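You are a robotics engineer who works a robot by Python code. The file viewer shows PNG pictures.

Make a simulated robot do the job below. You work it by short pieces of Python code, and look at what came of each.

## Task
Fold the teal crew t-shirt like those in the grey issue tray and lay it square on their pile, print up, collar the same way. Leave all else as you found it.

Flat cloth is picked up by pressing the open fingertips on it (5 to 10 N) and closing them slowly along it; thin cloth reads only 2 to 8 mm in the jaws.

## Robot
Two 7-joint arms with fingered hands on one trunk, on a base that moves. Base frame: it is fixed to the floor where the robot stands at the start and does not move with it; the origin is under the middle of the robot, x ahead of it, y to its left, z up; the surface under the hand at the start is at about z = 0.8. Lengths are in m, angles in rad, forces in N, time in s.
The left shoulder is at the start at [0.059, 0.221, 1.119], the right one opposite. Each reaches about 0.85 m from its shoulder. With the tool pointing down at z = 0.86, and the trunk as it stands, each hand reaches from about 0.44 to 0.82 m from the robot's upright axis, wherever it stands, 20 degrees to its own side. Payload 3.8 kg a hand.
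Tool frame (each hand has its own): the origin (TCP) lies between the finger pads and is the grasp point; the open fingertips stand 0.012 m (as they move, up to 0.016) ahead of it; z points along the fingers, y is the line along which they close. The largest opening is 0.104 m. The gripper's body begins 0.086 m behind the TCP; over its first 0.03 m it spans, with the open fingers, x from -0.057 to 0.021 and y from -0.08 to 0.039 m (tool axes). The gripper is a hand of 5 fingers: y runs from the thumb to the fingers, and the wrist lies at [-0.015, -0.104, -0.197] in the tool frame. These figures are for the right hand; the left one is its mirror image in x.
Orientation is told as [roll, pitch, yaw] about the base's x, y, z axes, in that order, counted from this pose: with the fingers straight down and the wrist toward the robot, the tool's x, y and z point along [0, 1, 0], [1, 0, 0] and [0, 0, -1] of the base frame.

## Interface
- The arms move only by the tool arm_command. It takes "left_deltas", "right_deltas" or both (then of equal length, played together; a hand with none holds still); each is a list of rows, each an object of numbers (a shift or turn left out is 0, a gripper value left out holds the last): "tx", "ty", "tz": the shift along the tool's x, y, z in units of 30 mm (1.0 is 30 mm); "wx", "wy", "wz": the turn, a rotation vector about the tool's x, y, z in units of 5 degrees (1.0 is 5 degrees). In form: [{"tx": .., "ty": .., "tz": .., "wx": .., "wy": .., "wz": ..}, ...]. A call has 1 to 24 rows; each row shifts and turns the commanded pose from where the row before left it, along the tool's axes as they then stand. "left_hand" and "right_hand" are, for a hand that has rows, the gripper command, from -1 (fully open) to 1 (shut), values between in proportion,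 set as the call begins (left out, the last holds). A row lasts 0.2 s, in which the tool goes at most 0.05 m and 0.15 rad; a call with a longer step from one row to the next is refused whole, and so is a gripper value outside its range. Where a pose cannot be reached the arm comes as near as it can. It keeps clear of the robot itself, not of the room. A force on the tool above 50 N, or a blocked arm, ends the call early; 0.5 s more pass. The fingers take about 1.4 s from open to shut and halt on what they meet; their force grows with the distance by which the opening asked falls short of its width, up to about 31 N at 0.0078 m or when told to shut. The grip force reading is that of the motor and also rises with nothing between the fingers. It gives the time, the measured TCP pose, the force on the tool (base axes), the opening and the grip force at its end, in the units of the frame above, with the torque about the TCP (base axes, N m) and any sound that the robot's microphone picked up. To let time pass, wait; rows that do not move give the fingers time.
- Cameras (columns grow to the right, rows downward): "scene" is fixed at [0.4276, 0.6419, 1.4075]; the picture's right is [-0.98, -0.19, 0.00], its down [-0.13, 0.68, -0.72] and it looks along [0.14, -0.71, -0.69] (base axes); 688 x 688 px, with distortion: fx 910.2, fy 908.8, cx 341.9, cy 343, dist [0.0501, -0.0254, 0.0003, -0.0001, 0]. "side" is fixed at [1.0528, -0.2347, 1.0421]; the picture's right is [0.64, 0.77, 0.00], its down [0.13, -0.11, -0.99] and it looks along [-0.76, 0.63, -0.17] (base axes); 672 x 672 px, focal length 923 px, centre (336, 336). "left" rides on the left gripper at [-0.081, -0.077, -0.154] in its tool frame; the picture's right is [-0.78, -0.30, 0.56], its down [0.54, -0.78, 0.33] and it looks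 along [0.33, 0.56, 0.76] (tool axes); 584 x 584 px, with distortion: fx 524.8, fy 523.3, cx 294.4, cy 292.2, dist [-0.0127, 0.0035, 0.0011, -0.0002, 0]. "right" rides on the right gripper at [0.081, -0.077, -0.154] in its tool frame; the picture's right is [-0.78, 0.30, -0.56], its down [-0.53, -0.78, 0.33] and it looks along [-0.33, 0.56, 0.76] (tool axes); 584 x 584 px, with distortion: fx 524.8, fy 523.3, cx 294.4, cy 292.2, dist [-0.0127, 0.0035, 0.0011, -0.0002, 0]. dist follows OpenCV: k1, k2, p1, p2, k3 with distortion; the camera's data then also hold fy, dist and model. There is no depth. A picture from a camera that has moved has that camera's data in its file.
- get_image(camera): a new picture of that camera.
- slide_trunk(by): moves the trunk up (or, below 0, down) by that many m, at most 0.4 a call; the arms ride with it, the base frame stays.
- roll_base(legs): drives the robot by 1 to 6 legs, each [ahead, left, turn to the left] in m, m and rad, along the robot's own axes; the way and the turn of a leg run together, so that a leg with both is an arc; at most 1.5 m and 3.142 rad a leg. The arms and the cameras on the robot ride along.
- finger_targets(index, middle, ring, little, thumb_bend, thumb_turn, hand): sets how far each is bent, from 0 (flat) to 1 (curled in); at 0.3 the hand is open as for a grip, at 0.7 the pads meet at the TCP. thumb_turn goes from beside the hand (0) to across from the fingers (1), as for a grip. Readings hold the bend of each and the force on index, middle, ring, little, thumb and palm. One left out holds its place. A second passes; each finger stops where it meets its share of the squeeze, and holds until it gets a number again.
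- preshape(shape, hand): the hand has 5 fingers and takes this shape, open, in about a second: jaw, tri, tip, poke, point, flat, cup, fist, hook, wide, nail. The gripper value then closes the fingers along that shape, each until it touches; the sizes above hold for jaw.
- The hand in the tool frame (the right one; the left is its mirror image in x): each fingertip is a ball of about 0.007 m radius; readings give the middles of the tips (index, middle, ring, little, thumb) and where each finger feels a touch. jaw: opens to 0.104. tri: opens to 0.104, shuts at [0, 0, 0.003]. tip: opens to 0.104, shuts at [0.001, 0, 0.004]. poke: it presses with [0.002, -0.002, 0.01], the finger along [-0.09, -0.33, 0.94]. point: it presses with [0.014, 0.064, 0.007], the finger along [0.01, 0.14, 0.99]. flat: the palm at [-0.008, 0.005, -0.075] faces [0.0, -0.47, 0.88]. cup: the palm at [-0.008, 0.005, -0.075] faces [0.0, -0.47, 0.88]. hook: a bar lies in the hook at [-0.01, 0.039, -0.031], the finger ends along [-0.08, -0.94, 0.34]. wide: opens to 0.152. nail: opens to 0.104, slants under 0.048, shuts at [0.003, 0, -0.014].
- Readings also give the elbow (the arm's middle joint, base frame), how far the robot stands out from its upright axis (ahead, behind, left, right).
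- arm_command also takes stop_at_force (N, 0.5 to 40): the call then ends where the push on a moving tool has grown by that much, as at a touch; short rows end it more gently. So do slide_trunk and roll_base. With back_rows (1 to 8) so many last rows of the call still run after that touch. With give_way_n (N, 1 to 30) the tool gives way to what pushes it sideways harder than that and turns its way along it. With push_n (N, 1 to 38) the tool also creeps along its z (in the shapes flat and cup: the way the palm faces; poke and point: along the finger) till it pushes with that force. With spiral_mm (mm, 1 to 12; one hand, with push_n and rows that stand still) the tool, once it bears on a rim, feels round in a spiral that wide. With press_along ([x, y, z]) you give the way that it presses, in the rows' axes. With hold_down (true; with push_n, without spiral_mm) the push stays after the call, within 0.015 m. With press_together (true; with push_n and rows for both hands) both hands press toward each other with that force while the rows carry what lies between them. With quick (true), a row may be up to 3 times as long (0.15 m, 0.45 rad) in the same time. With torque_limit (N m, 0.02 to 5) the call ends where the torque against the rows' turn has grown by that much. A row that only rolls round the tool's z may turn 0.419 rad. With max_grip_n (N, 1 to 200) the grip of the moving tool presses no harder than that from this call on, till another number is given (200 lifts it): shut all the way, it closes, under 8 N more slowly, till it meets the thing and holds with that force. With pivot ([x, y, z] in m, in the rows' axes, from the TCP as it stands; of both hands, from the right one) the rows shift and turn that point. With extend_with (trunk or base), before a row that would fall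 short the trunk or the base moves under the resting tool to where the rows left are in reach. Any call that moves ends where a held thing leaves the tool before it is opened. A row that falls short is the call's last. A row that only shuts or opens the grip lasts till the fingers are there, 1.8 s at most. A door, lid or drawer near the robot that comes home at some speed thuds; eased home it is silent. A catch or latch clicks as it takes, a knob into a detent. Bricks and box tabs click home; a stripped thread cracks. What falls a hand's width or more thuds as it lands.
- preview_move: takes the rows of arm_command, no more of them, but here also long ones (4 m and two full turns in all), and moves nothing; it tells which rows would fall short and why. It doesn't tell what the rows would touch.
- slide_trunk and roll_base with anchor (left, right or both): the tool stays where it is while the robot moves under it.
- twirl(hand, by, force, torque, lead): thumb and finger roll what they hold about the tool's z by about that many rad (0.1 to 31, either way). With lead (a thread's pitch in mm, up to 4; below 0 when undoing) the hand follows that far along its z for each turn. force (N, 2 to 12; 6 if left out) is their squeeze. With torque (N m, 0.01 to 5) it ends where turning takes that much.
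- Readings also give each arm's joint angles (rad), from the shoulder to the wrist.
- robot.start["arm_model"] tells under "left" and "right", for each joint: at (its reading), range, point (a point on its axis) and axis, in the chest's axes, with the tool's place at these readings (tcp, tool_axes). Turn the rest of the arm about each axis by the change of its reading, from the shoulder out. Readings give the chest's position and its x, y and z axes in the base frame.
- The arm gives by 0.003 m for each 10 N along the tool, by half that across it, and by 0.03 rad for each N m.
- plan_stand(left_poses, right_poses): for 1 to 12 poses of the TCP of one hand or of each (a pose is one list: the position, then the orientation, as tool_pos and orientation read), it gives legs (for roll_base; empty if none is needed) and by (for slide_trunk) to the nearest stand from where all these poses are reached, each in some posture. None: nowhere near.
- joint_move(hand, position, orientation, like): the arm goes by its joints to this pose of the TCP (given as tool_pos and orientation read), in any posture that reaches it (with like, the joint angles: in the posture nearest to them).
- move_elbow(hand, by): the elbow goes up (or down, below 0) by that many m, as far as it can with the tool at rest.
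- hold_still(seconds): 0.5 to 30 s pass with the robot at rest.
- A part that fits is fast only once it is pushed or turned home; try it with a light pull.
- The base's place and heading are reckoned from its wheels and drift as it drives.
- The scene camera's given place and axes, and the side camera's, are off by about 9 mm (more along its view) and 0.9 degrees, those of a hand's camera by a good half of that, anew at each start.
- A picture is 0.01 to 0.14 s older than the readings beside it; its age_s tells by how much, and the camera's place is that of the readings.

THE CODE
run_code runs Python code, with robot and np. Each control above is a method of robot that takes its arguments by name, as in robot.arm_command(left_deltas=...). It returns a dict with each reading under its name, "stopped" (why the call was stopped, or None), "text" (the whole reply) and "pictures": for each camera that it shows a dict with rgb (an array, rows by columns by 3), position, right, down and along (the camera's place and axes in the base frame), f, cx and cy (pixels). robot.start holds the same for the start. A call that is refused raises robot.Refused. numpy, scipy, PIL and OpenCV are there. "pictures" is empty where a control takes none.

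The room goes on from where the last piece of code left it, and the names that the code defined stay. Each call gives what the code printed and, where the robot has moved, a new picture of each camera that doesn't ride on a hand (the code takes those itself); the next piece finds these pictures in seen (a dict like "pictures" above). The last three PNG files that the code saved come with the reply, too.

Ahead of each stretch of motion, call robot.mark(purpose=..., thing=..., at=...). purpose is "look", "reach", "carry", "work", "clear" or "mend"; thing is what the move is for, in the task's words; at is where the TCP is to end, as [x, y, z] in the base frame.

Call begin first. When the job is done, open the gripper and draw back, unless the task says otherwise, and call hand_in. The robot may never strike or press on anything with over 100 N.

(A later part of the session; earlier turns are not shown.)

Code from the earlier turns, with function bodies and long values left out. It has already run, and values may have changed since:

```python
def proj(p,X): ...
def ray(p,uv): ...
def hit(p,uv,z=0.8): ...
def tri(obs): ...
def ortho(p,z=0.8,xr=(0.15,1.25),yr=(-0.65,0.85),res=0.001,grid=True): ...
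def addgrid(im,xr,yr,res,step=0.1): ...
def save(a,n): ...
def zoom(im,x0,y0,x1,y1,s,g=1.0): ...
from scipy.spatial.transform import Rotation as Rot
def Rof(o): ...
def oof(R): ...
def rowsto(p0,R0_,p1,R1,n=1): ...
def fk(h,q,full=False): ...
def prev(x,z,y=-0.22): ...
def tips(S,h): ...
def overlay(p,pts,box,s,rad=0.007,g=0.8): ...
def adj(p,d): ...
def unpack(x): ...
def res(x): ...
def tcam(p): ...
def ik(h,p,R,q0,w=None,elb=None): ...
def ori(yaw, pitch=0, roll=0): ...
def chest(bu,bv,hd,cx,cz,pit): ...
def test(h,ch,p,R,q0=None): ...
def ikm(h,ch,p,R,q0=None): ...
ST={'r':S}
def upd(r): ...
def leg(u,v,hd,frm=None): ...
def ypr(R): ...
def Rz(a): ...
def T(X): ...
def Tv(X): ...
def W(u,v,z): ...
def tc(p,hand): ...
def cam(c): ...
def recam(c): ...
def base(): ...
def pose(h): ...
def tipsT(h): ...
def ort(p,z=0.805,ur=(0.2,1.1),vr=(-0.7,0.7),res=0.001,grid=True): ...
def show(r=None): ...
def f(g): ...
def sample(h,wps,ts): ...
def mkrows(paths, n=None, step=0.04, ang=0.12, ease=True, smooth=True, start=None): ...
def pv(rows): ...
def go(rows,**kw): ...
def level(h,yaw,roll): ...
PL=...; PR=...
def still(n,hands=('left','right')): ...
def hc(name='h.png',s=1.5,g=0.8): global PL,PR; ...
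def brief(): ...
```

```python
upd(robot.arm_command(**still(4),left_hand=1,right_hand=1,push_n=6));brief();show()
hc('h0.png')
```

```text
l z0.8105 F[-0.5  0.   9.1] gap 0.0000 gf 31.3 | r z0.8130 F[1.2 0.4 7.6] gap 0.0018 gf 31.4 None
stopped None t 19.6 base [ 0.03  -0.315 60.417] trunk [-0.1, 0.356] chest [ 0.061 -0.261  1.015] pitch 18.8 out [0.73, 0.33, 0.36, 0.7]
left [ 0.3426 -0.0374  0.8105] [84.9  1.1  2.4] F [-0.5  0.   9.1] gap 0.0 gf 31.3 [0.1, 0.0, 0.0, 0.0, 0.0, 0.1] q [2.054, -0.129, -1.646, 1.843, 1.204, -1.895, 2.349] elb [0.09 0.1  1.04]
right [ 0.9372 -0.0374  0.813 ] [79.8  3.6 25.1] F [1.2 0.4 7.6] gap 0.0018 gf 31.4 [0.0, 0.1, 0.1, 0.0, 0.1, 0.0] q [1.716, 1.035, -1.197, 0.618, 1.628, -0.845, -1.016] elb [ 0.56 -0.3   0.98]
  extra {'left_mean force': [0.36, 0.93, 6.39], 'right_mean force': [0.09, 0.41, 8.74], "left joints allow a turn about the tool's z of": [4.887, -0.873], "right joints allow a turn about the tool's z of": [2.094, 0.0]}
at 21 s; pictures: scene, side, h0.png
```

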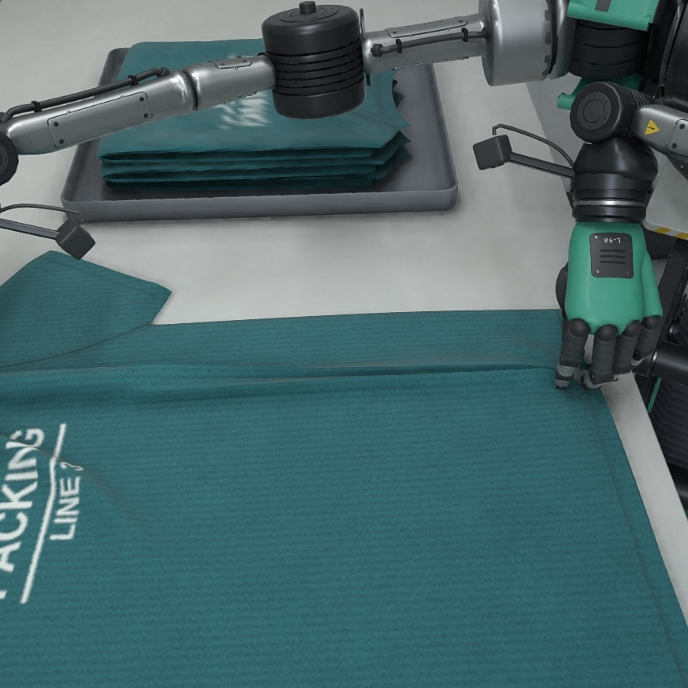

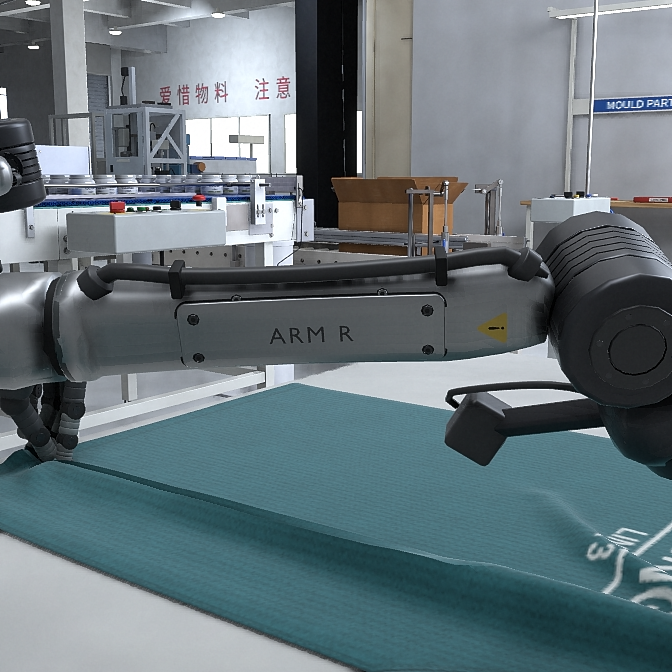

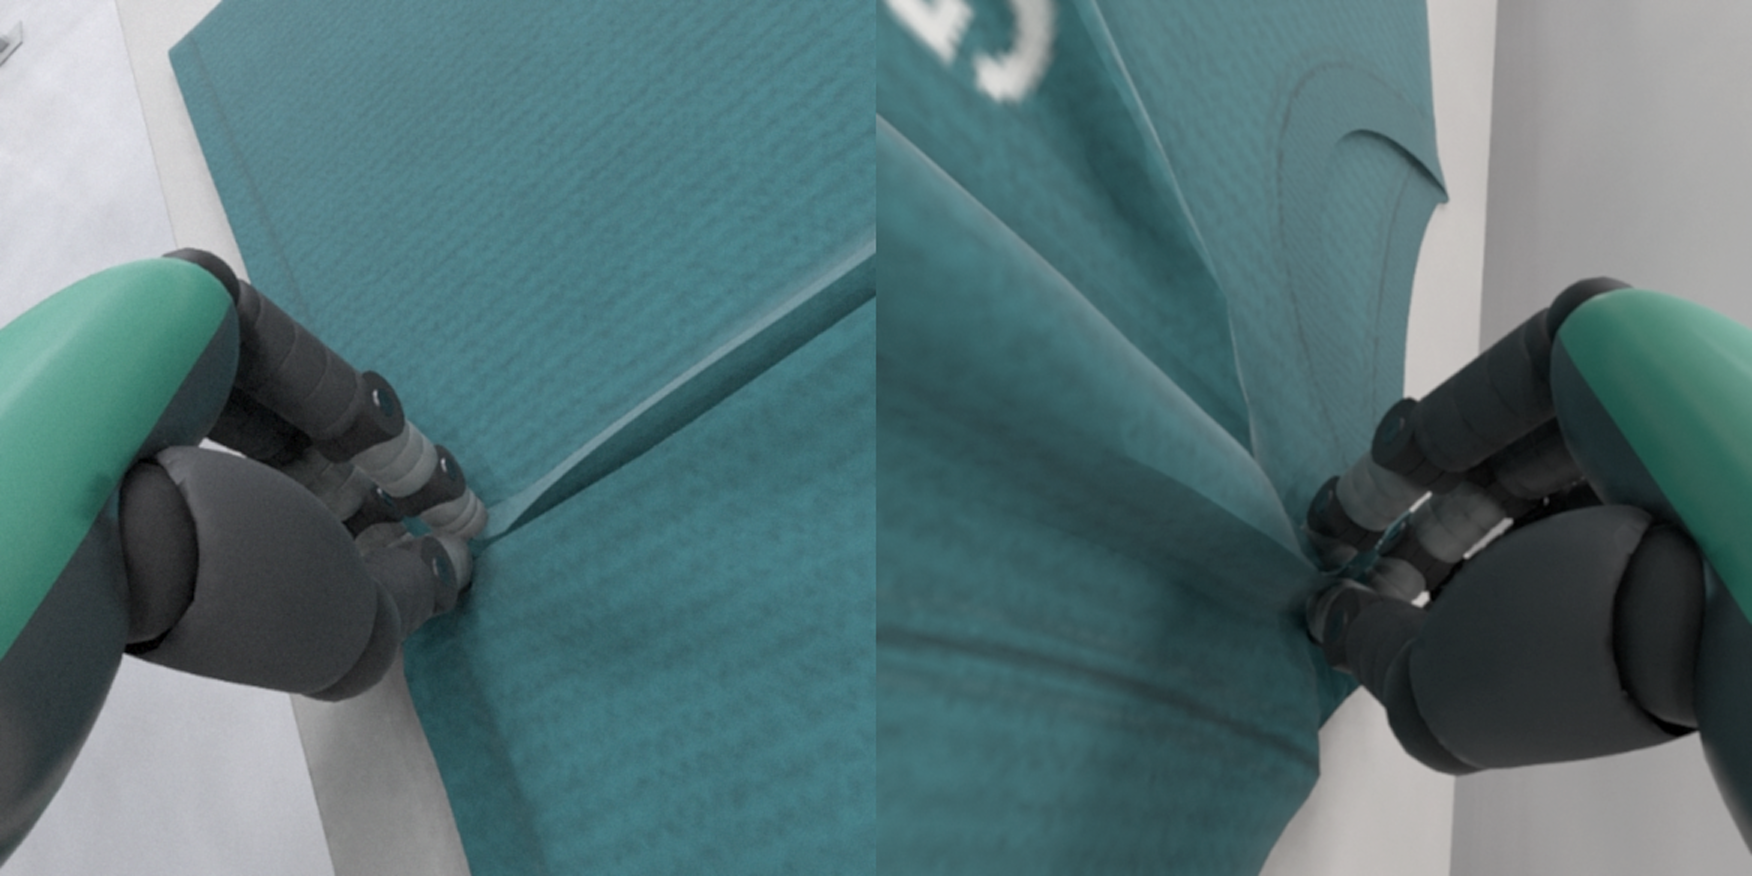

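```python
robot.mark(purpose='work',thing='teal t-shirt: fold the first side under',at=W(0.92,-0.03,0.87).tolist())
pL,RL=pose('left');pR,RR=pose('right')
rows=mkrows({'left':[(pL+[-0.008,0.005,0.055],RL)],'right':[(pR+[-0.010,0.005,0.055],RR)]},n=5)
r=pv(rows)
if 'every row' in r['text']:
    go(rows);hc()
```

```text
5 rows: ['every row is in reach']
stopped None t 23.4 base [ 0.03  -0.315 60.417] trunk [-0.1, 0.356] chest [ 0.063 -0.26   1.014] pitch 18.9 out [0.73, 0.33, 0.36, 0.69]
left [ 0.3356 -0.0322  0.8623] [84.9  0.9  2. ] F [ 1.1  0.6 -0.1] gap 0.0 gf 30.6 [0.1, 0.0, 0.0, 0.0, 0.1, 0.0] q [2.241, -0.087, -1.6, 1.861, 1.382, -1.864, 2.32] elb [0.07 0.09 1.1 ]
right [ 0.9282 -0.0305  0.8633] [79.8  3.1 25.1] F [-0.4 -0.1 -0.4] gap 0.0 gf 30.6 [0.0, 0.1, 0.0, 0.0, 0.0, 0.0] q [1.824, 1.059, -1.216, 0.702, 1.536, -0.941, -0.915] elb [ 0.57 -0.31  1.  ]
  extra {"left joints allow a turn about the tool's z of": [4.887, -1.047], "right joints allow a turn about the tool's z of": [2.094, -0.175]}
at 24 s; pictures: scene, side, h.png
```

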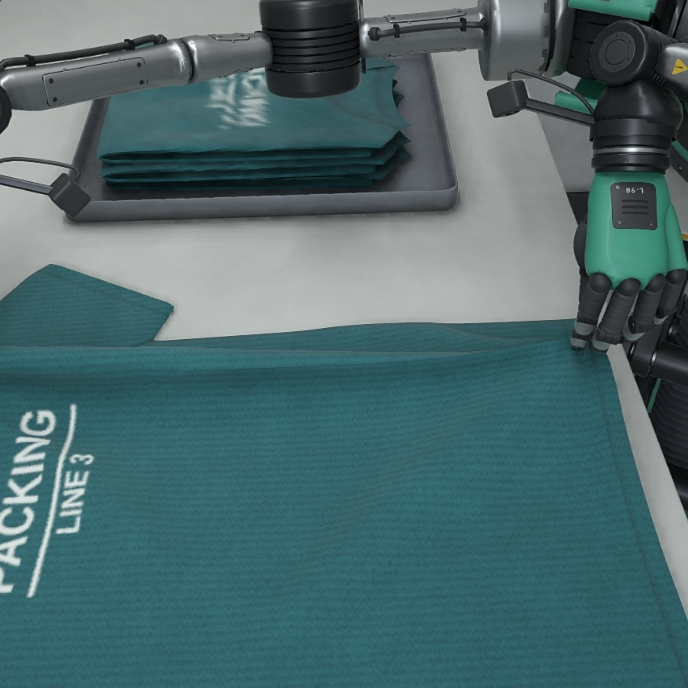

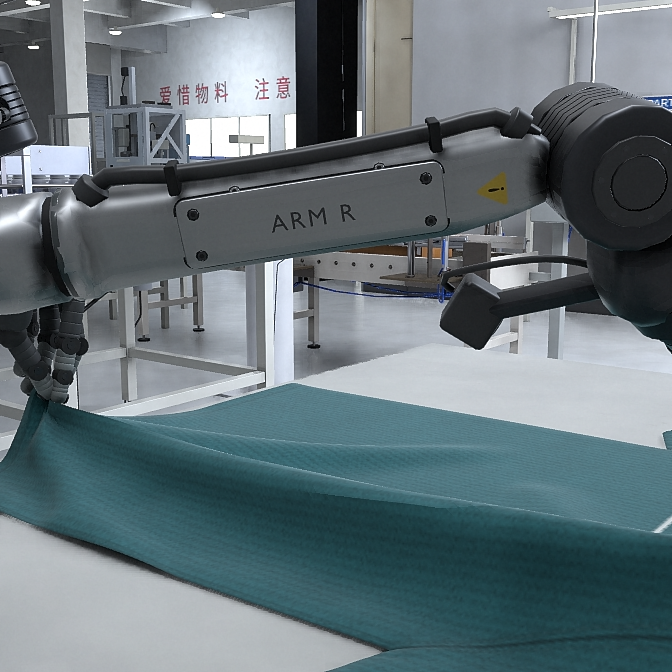

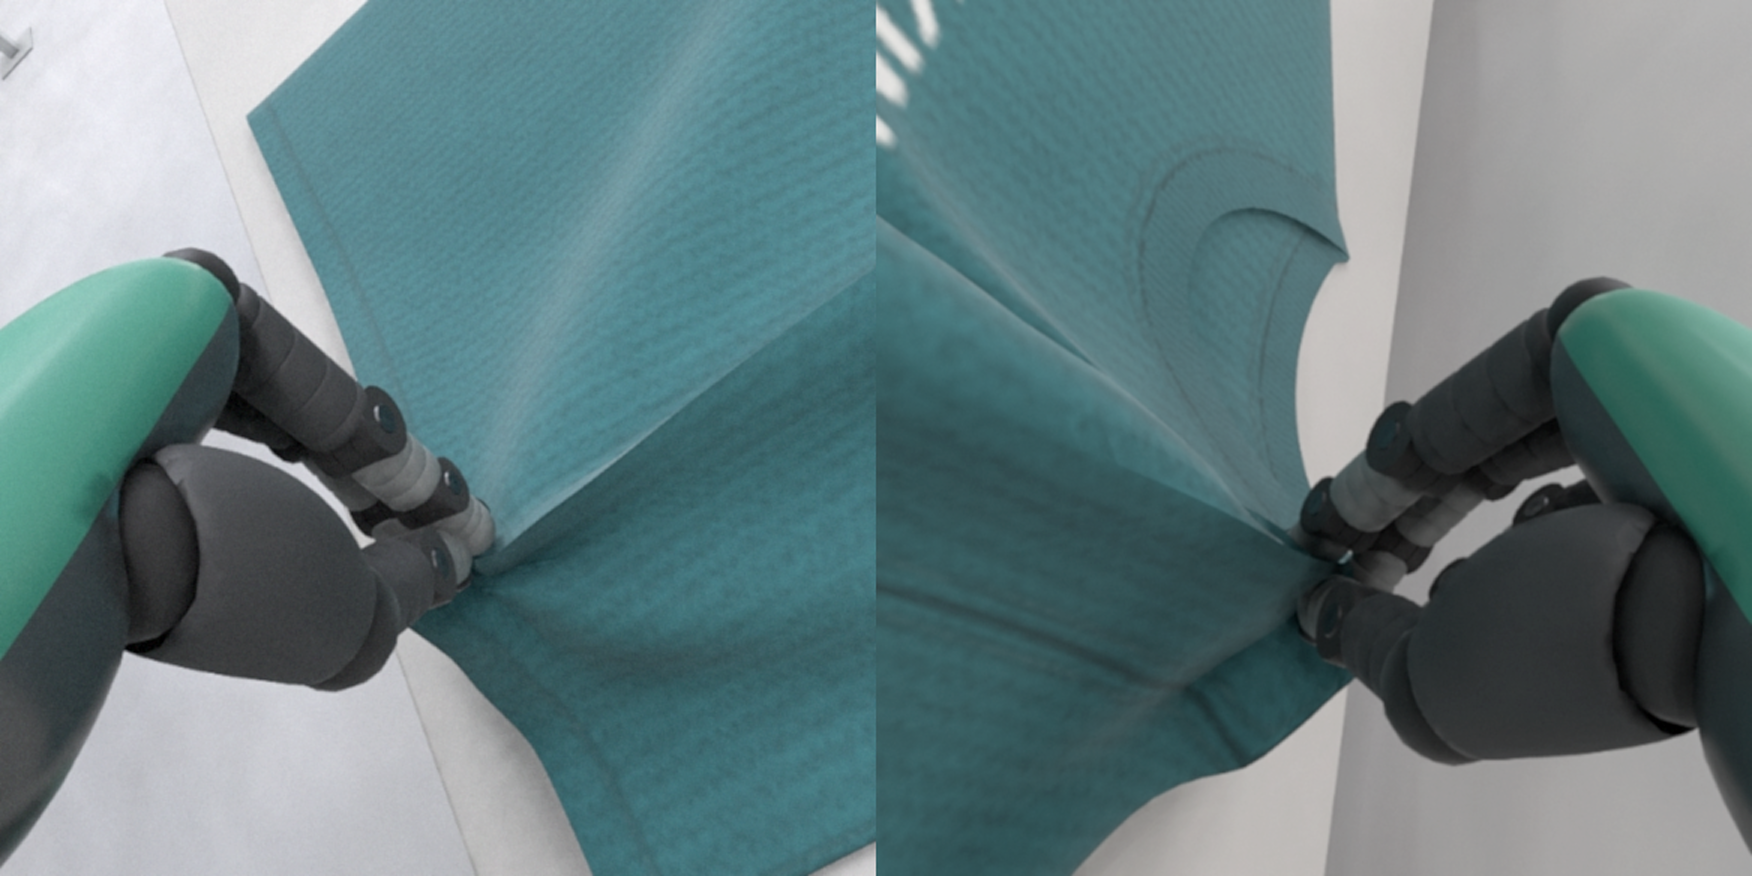

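```python
LEN=0.598
def pair(M,phi,pitch,rollR=0,rollL=0,L=None,yL=85,yR=80):
    L=L or LEN;d=np.array([np.cos(np.radians(phi)),np.sin(np.radians(phi)),0])*L/2;M=np.array(M,float)
    def o(y0,roll): # pitch about the ridge line
        return Rz(np.radians(phi))@Rot.from_euler('x',pitch,degrees=True).as_matrix()@ori(y0,0,roll)
    return (M-d,o(yL,rollL)),(M+d,o(yR,rollR))
def both(ws): return {'left':[w[0] for w in ws],'right':[w[1] for w in ws]}
w1=pair([0.60,0.01,0.93],-3,8,22,2);w2=pair([0.53,0.07,1.0],-10,22,15,0)
print(ypr(w2[0][1]),ypr(w2[1][1]),w2[0][0],w2[1][0])
ch=chest(0.03,-0.315,60.4,0.0,1.21,3)
for h,w in zip(['left','right'],w2):
    a=ikm(h,ch,w[0]+[0,0,0.18],w[1],np.array(ST['r'][h+'_joint angles']));print(h,np.round(a[0],2),a[1],a[2],np.linalg.norm(a[3][5]-a[3][1]))
rows=mkrows(both([w1,w2]),step=0.025)
r=pv(rows)
if 'every row' in r['text']:
    robot.mark(purpose='work',thing='teal t-shirt: fold the first side under',at=W(*w2[1][0]).tolist())
    go(rows);hc()
```

```text
[74.6 21.9 -2. ] [69.2 21.6 11. ] [0.23554248 0.12192081 1.        ] [0.82445752 0.01807919 1.        ]
left [ 2.44  0.41 -1.95  2.07  1.23 -1.51  1.85] 2.412858780871032e-06 0.445844873219003 0.3692642022865237
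right [ 1.69  1.07 -1.27  0.98  1.5  -0.85 -0.33] 1.0354982281138628e-08 0.945135191934877 0.5751387460204812
11 rows: ['every row is in reach']
stopped None t 26.8 base [ 0.03  -0.315 60.417] trunk [-0.1, 0.356] chest [ 0.063 -0.259  1.014] pitch 18.9 out [0.72, 0.33, 0.39, 0.58]
left [0.2353 0.1221 0.9999] [75.  21.8 -1.9] F [ 1.2 -0.1  0. ] gap 0.0 gf 31.6 [0.0, 0.1, 0.0, 0.1, 0.0, 0.1] q [2.649, 0.483, -1.696, 2.199, 1.281, -1.751, 1.857] elb [-0.11  0.11  1.18]
right [0.8246 0.0176 0.9997] [69.5 21.5 10.7] F [-0.8  0.3 -0.5] gap 0.0 gf 31.1 [0.1, 0.0, 0.1, 0.1, 0.0, 0.0] q [1.911, 1.283, -1.141, 1.286, 1.45, -0.955, -0.211] elb [ 0.56 -0.38  1.02]
  extra {"left joints allow a turn about the tool's z of": [4.363, -1.396], "right joints allow a turn about the tool's z of": [2.269, -0.873]}
at 27 s; pictures: scene, side, h.png
```

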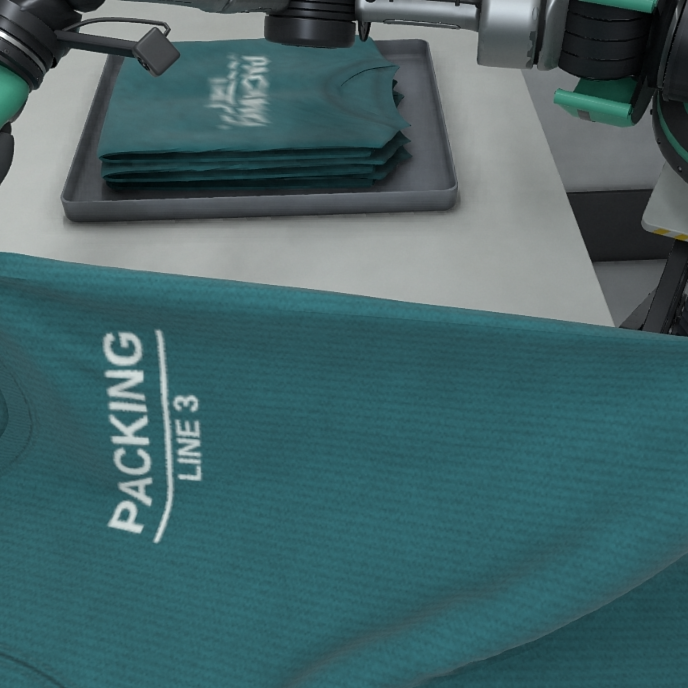

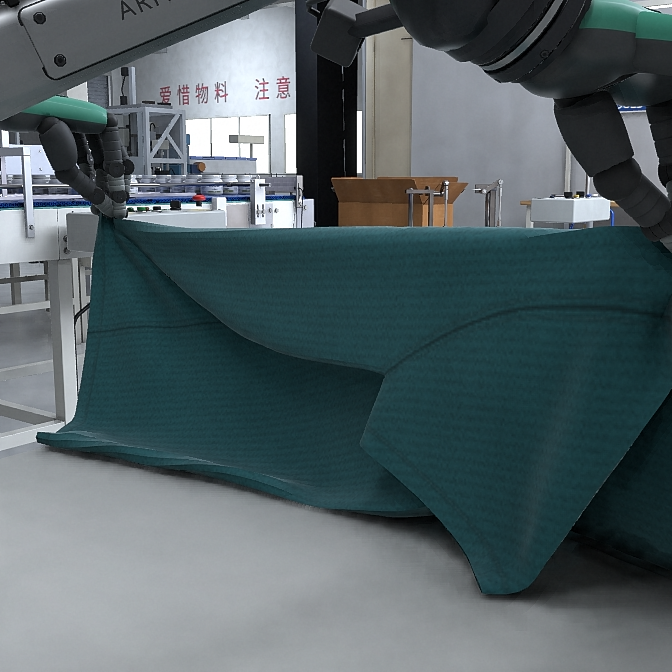

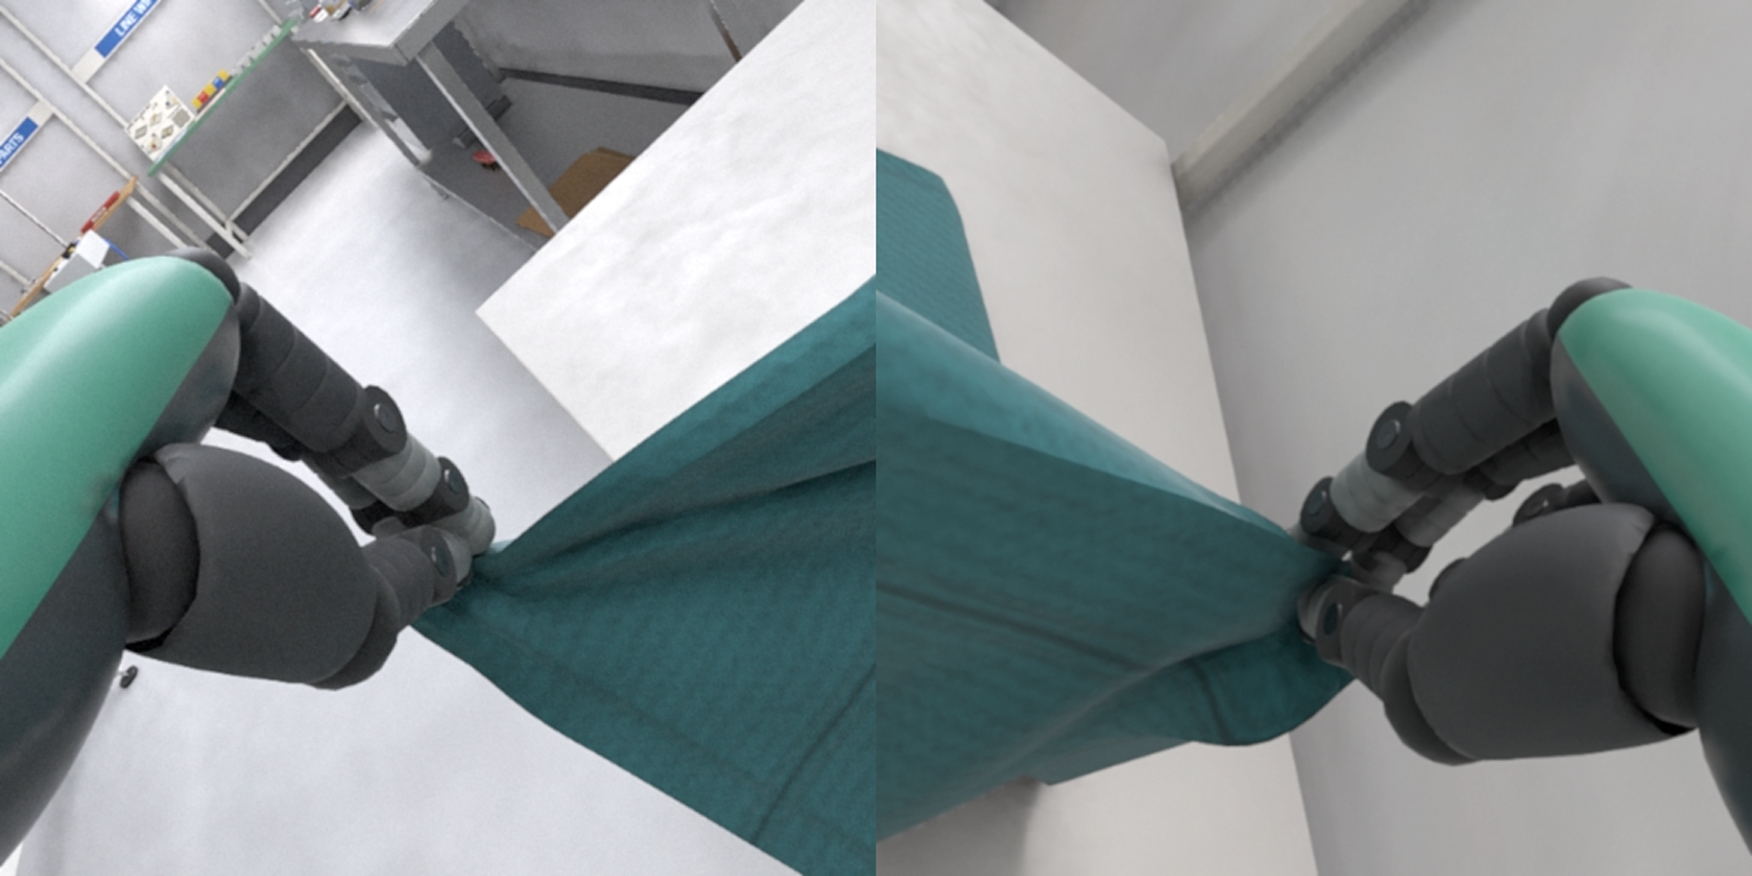

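```python
def avg(c,n=4):
    p=cam(c);a=[p['rgb'].astype(float)]+[robot.get_image(camera=c)['pictures'][c]['rgb'].astype(float) for i in range(n-1)]
    p['rgb']=np.mean(a,0).astype(np.uint8);return p
C2=avg('side');PL=avg('left');PR=avg('right')
save(zoom(C2['rgb'],0,180,672,620,2.5,0.5),'z1.png')
save(zoom(PL['rgb'],230,250,584,584,3.5,0.5),'z2.png')
save(zoom(PR['rgb'],0,250,380,584,3.5,0.5),'z3.png')
for uv in [(40,445),(200,485),(350,512),(430,517),(500,597),(650,570)]: print(uv,np.round(hit(C2,uv,0.802),3))
```

```text
(40, 445) [0.279 0.001 0.802]
(200, 485) [0.468 0.012 0.802]
(350, 512) [0.594 0.036 0.802]
(430, 517) [0.644 0.063 0.802]
(500, 597) [ 0.741 -0.019  0.802]
(650, 570) [0.796 0.069 0.802]
at 27 s; pictures: z1.png, z2.png, z3.png
```

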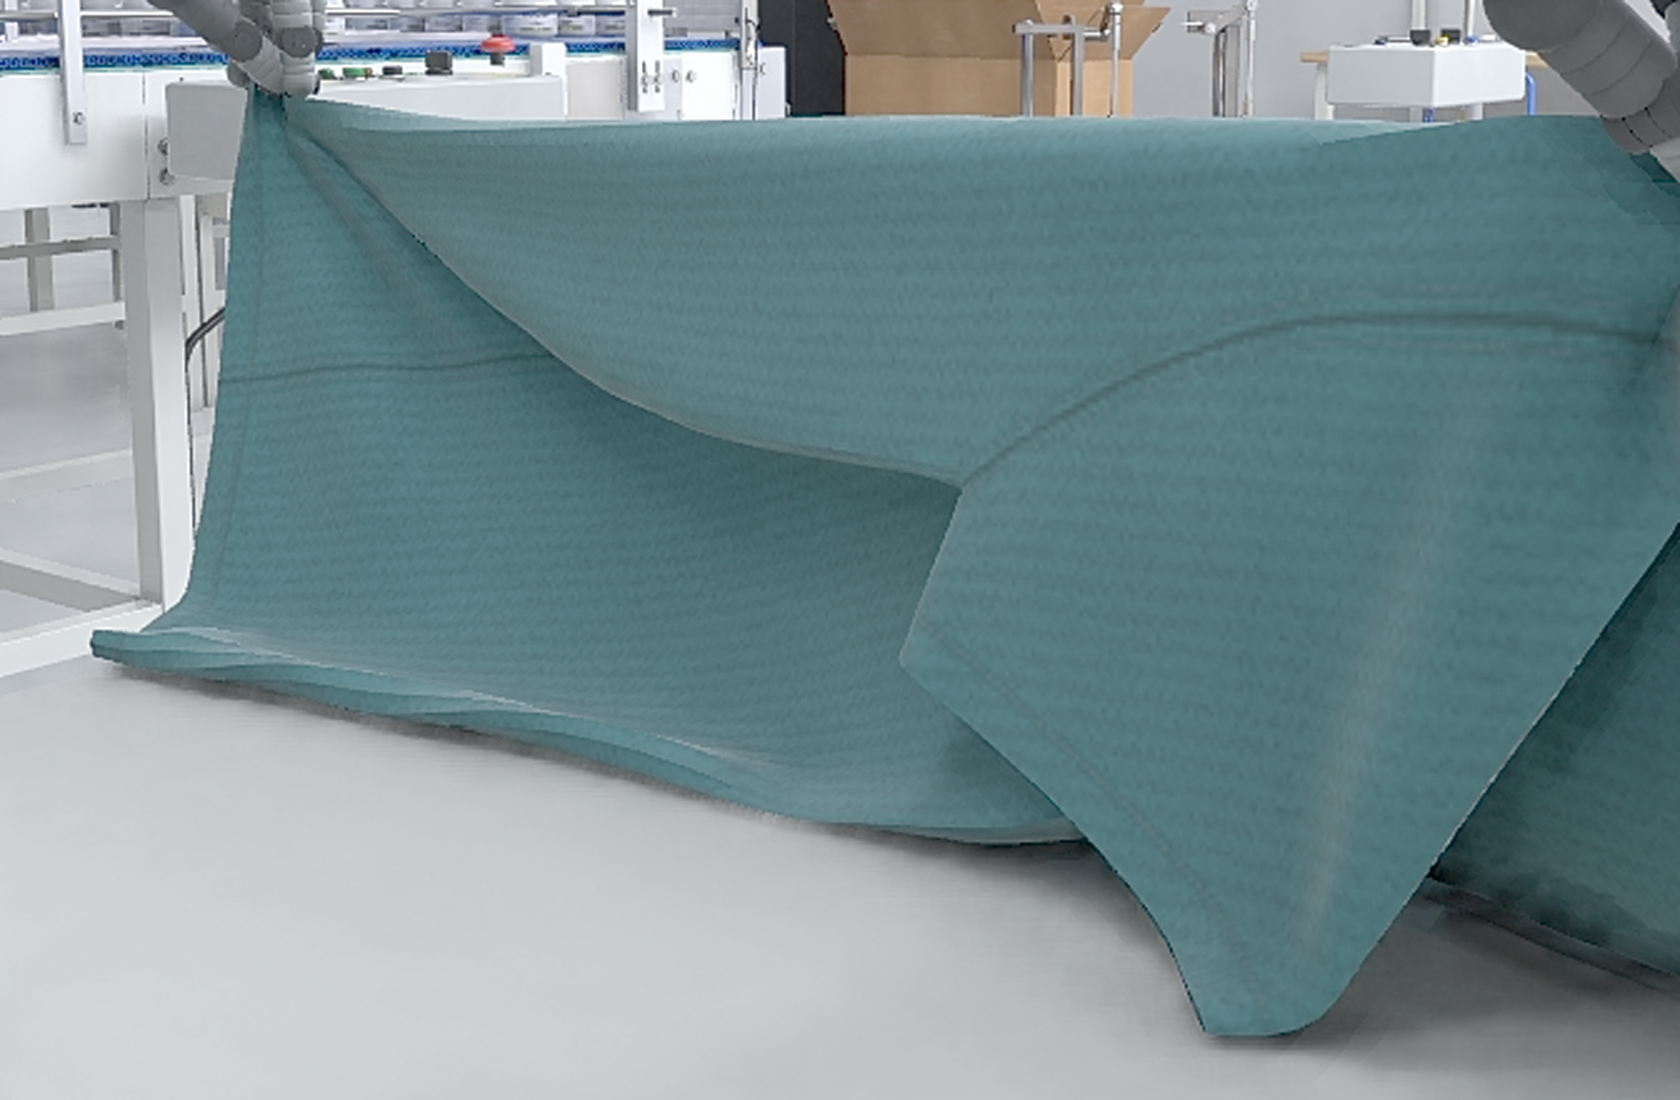

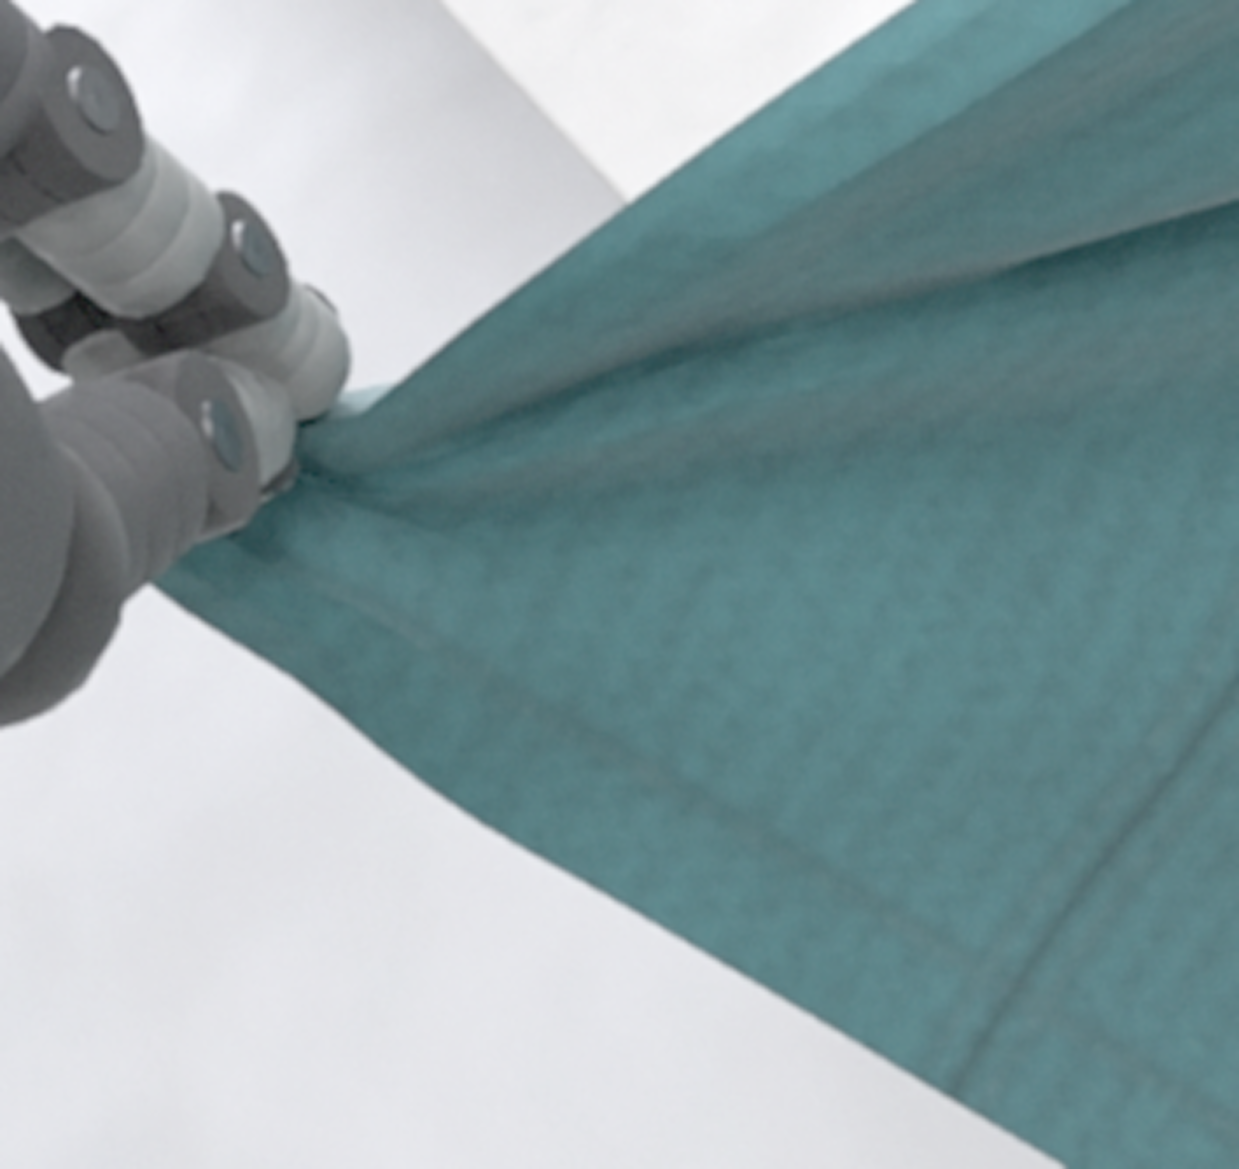

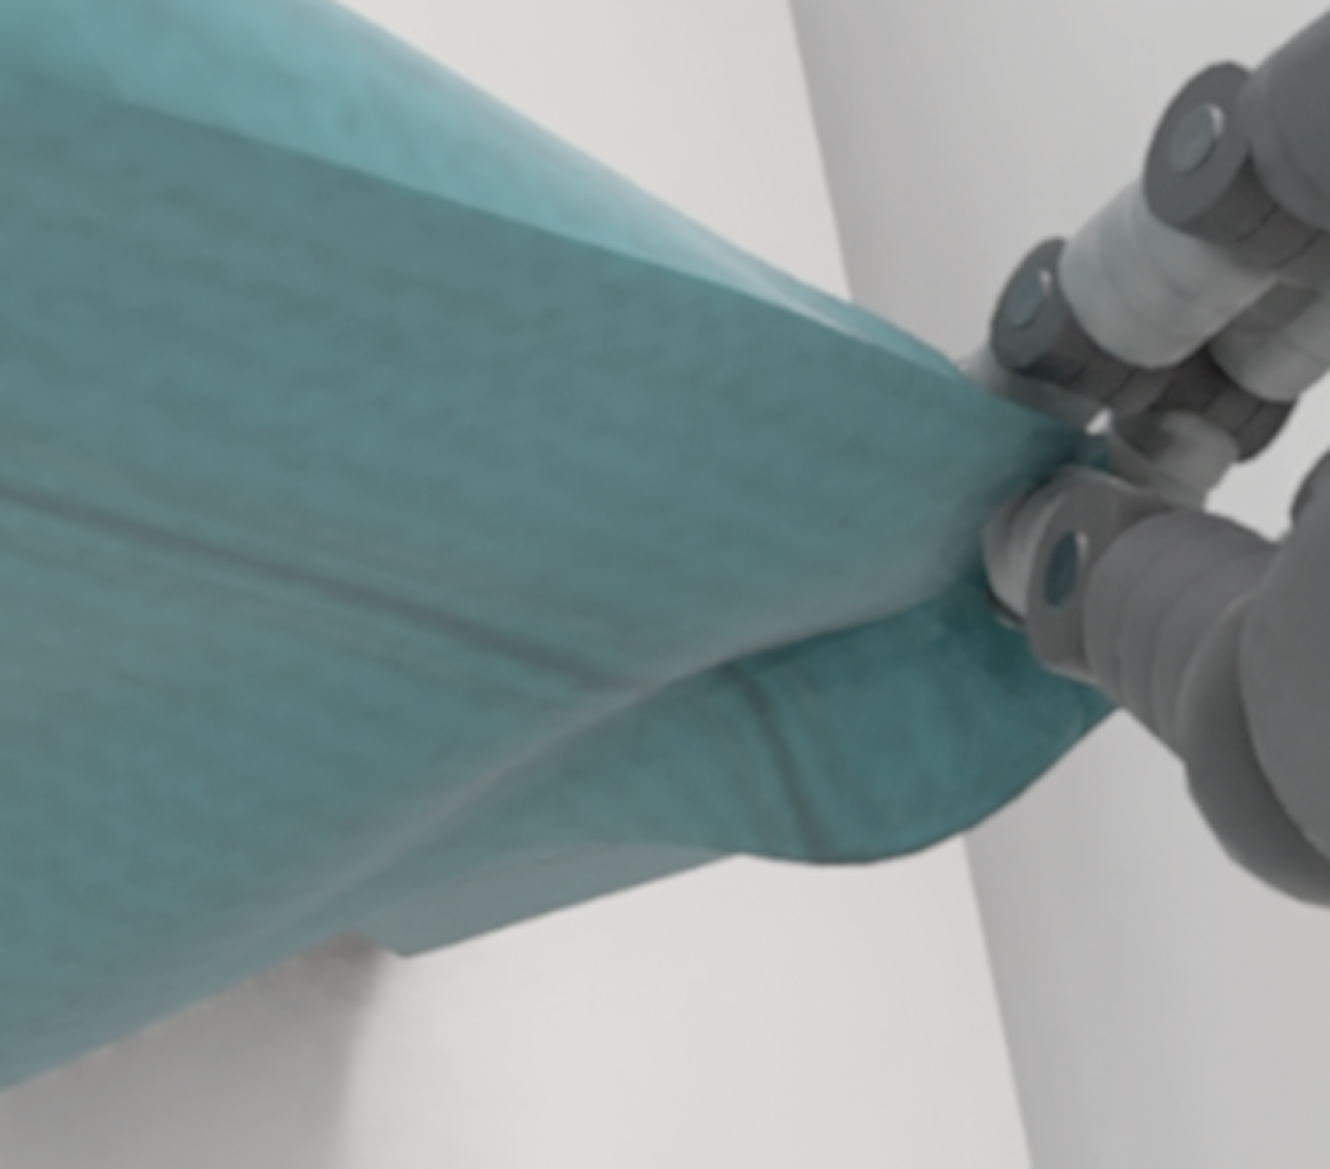

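```python
w1=pair([0.575,0.015,0.925],-4,10,20,0);w2=pair([0.61,-0.04,0.835],0,2,22,0)
rows=mkrows(both([w1,w2]),step=0.025)
r=pv(rows)
if 'every row' in r['text']:
    robot.mark(purpose='mend',thing='teal t-shirt: lay it back, only one layer was caught',at=W(*w2[1][0]).tolist())
    go(rows);hc()
```

```text
11 rows: ["left hand would fall short: row 3, 4, 5, 6, 7, 8, 9, 10, 11 (row 3: the arm would meet the robot's body; short by 0.023 m and 0.035 rad; another posture of the arm reaches the last pose; with extend_with the robot looks for a place from which the rows are in reach)"]
at 27 s; pictures: scene, side
```

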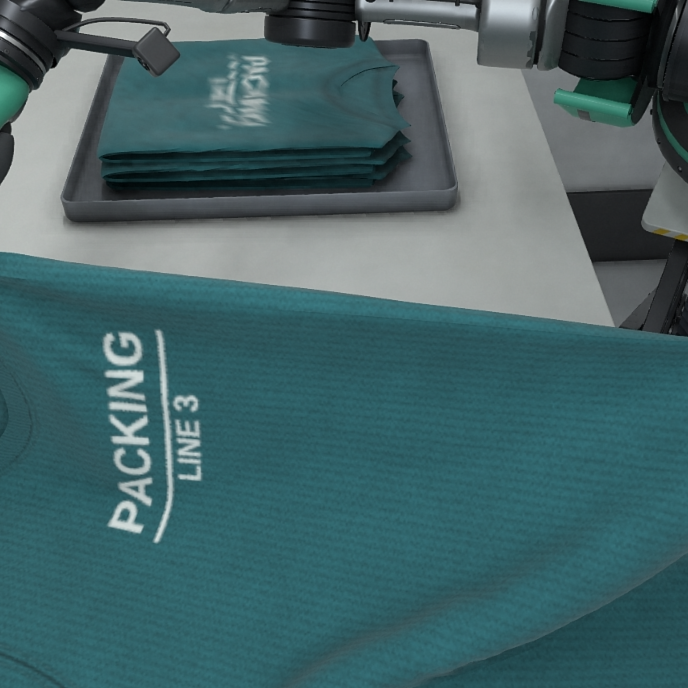

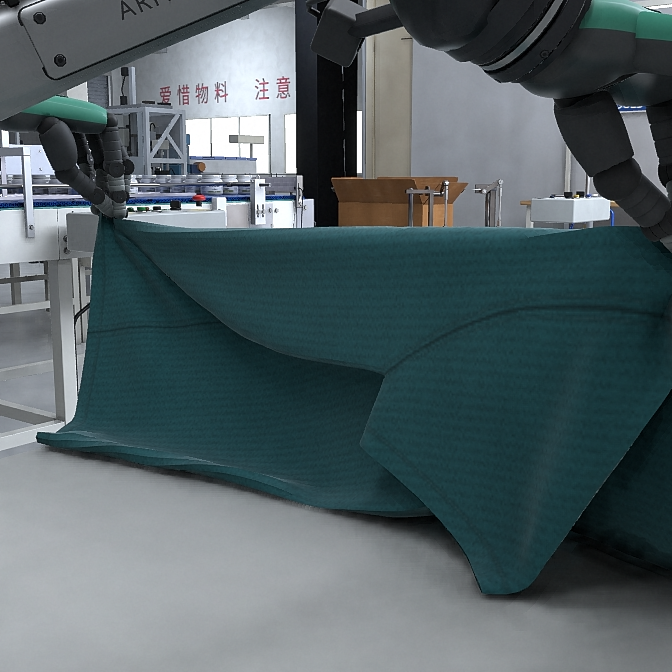

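```python
w1=pair([0.59,0.02,0.93],-4,6,20,0,yL=76);w2=pair([0.62,-0.03,0.835],0,0,22,0,yL=65)
rows=mkrows(both([w1,w2]),step=0.025)
r=pv(rows)
if 'every row' in r['text']:
    robot.mark(purpose='mend',thing='teal t-shirt: lay it back, only one layer was caught',at=W(*w2[1][0]).tolist())
    go(rows);hc()
```

```text
11 rows: ['every row is in reach']
stopped None t 29.8 base [ 0.03  -0.315 60.417] trunk [-0.1, 0.356] chest [ 0.063 -0.259  1.014] pitch 18.9 out [0.73, 0.33, 0.36, 0.68]
left [ 0.3192 -0.0307  0.8346] [64.9  0.3 -0.3] F [0.9 0.  0.4] gap 0.0 gf 31.1 [0.0, 0.0, 0.1, 0.1, 0.0, 0.0] q [2.347, 0.028, -1.724, 2.049, 1.342, -1.573, 2.101] elb [0.04 0.1  1.12]
right [ 0.9196 -0.03    0.8362] [79.8  0.1 22.2] F [-1.2  0.6  0.1] gap 0.0 gf 31.0 [0.1, 0.0, 0.0, 0.0, 0.0, 0.0] q [1.785, 1.019, -1.185, 0.646, 1.525, -0.983, -0.927] elb [ 0.56 -0.3   0.99]
  extra {"left joints allow a turn about the tool's z of": [4.538, -1.396], "right joints allow a turn about the tool's z of": [2.094, 0.0]}
at 30 s; pictures: scene, side, h.png
```

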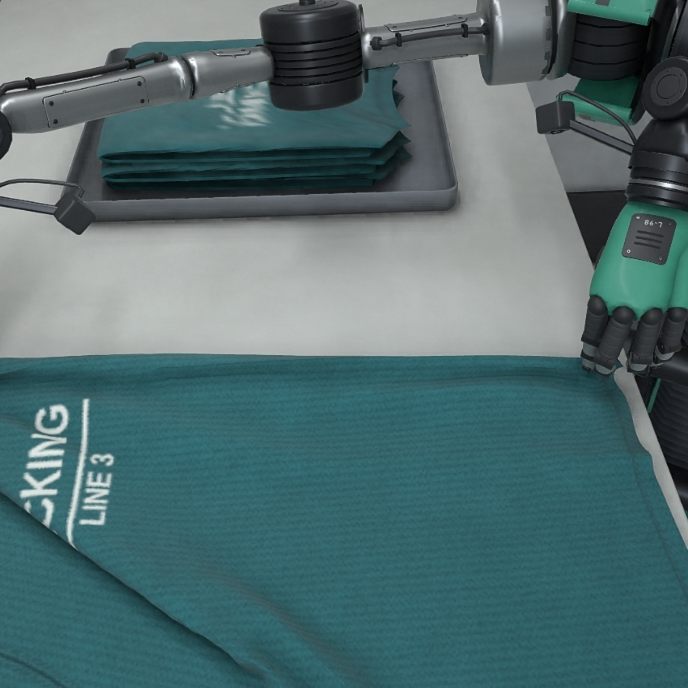

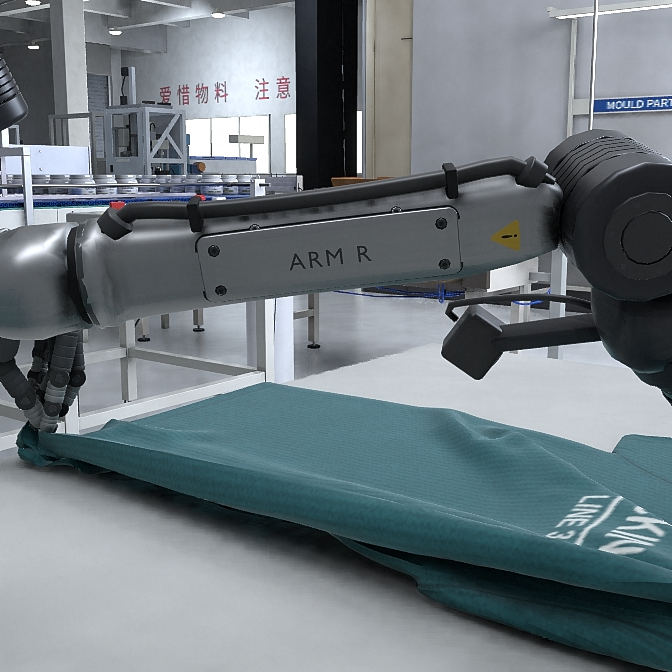

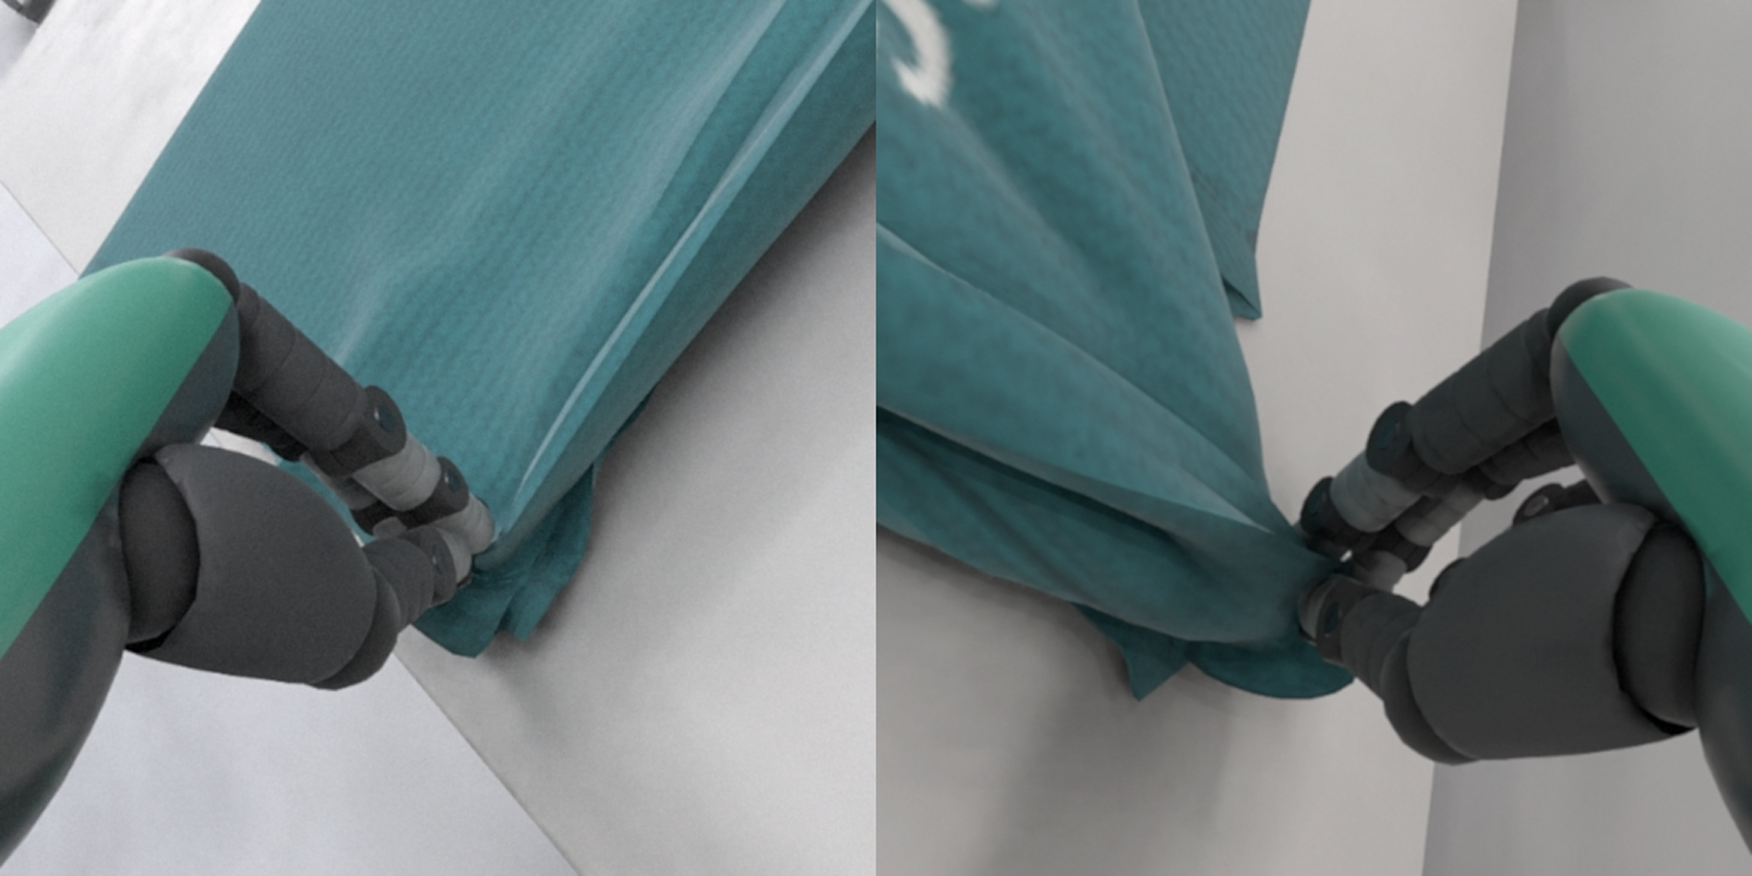

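```python
robot.mark(purpose='mend',thing='teal t-shirt: let go of the right side',at=W(0.86,0.02,0.95).tolist())
upd(robot.arm_command(**still(2),left_hand=-0.2,right_hand=-0.2));brief()
rows=mkrows({'left':[([0.315,-0.02,0.88],ori(63,0,0)),([0.28,0.06,0.95],ori(50,5,0))],'right':[([0.91,-0.025,0.88],ori(80,0,22)),([0.84,0.05,0.97],ori(78,0,18))]},step=0.035)
r=pv(rows)
if 'every row' in r['text']:
    go(rows);hc()
    C1=cam('scene');C2=cam('side')
    def mosaic(ps,z=0.805,ur=(0.2,1.1),vr=(-0.3,0.7),res=0.001):
        return np.hstack([ort(p,z,ur,vr,res) for p in ps])
    save(mosaic([PL,PR],vr=(-0.2,0.65)),'o1.png');save(mosaic([C1,C2],vr=(-0.2,0.65)),'o2.png')
```

```text
l z0.8349 F[0.2 0.2 0.3] gap 0.0618 gf 0.1 | r z0.8364 F[0.  0.2 0. ] gap 0.0594 gf 0.0 None
7 rows: ['every row is in reach']
stopped None t 33.3 base [ 0.03  -0.315 60.417] trunk [-0.1, 0.356] chest [ 0.063 -0.259  1.014] pitch 19.0 out [0.79, 0.33, 0.39, 0.56]
left [0.2805 0.061  0.9487] [49.8  4.9 -0.1] F [ 0.  -0.4  0. ] gap 0.0618 gf 0.1 [0.1, 0.0, 0.0, 0.1, 0.0, 0.1] q [2.447, 0.501, -1.583, 2.166, 1.375, -1.456, 1.527] elb [-0.1   0.14  1.14]
right [0.8399 0.0491 0.9702] [77.8 -0.1 18.1] F [-0.2 -0.5  0.2] gap 0.0597 gf 0.0 [0.1, 0.0, 0.0, 0.1, 0.1, 0.0] q [2.093, 0.88, -1.283, 0.735, 1.382, -1.244, -0.585] elb [ 0.55 -0.26  1.05]
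  extra {"left joints allow a turn about the tool's z of": [4.014, -2.269], "right joints allow a turn about the tool's z of": [1.92, -0.175]}
at 33 s; pictures: scene, side, h.png, o1.png, o2.png
```

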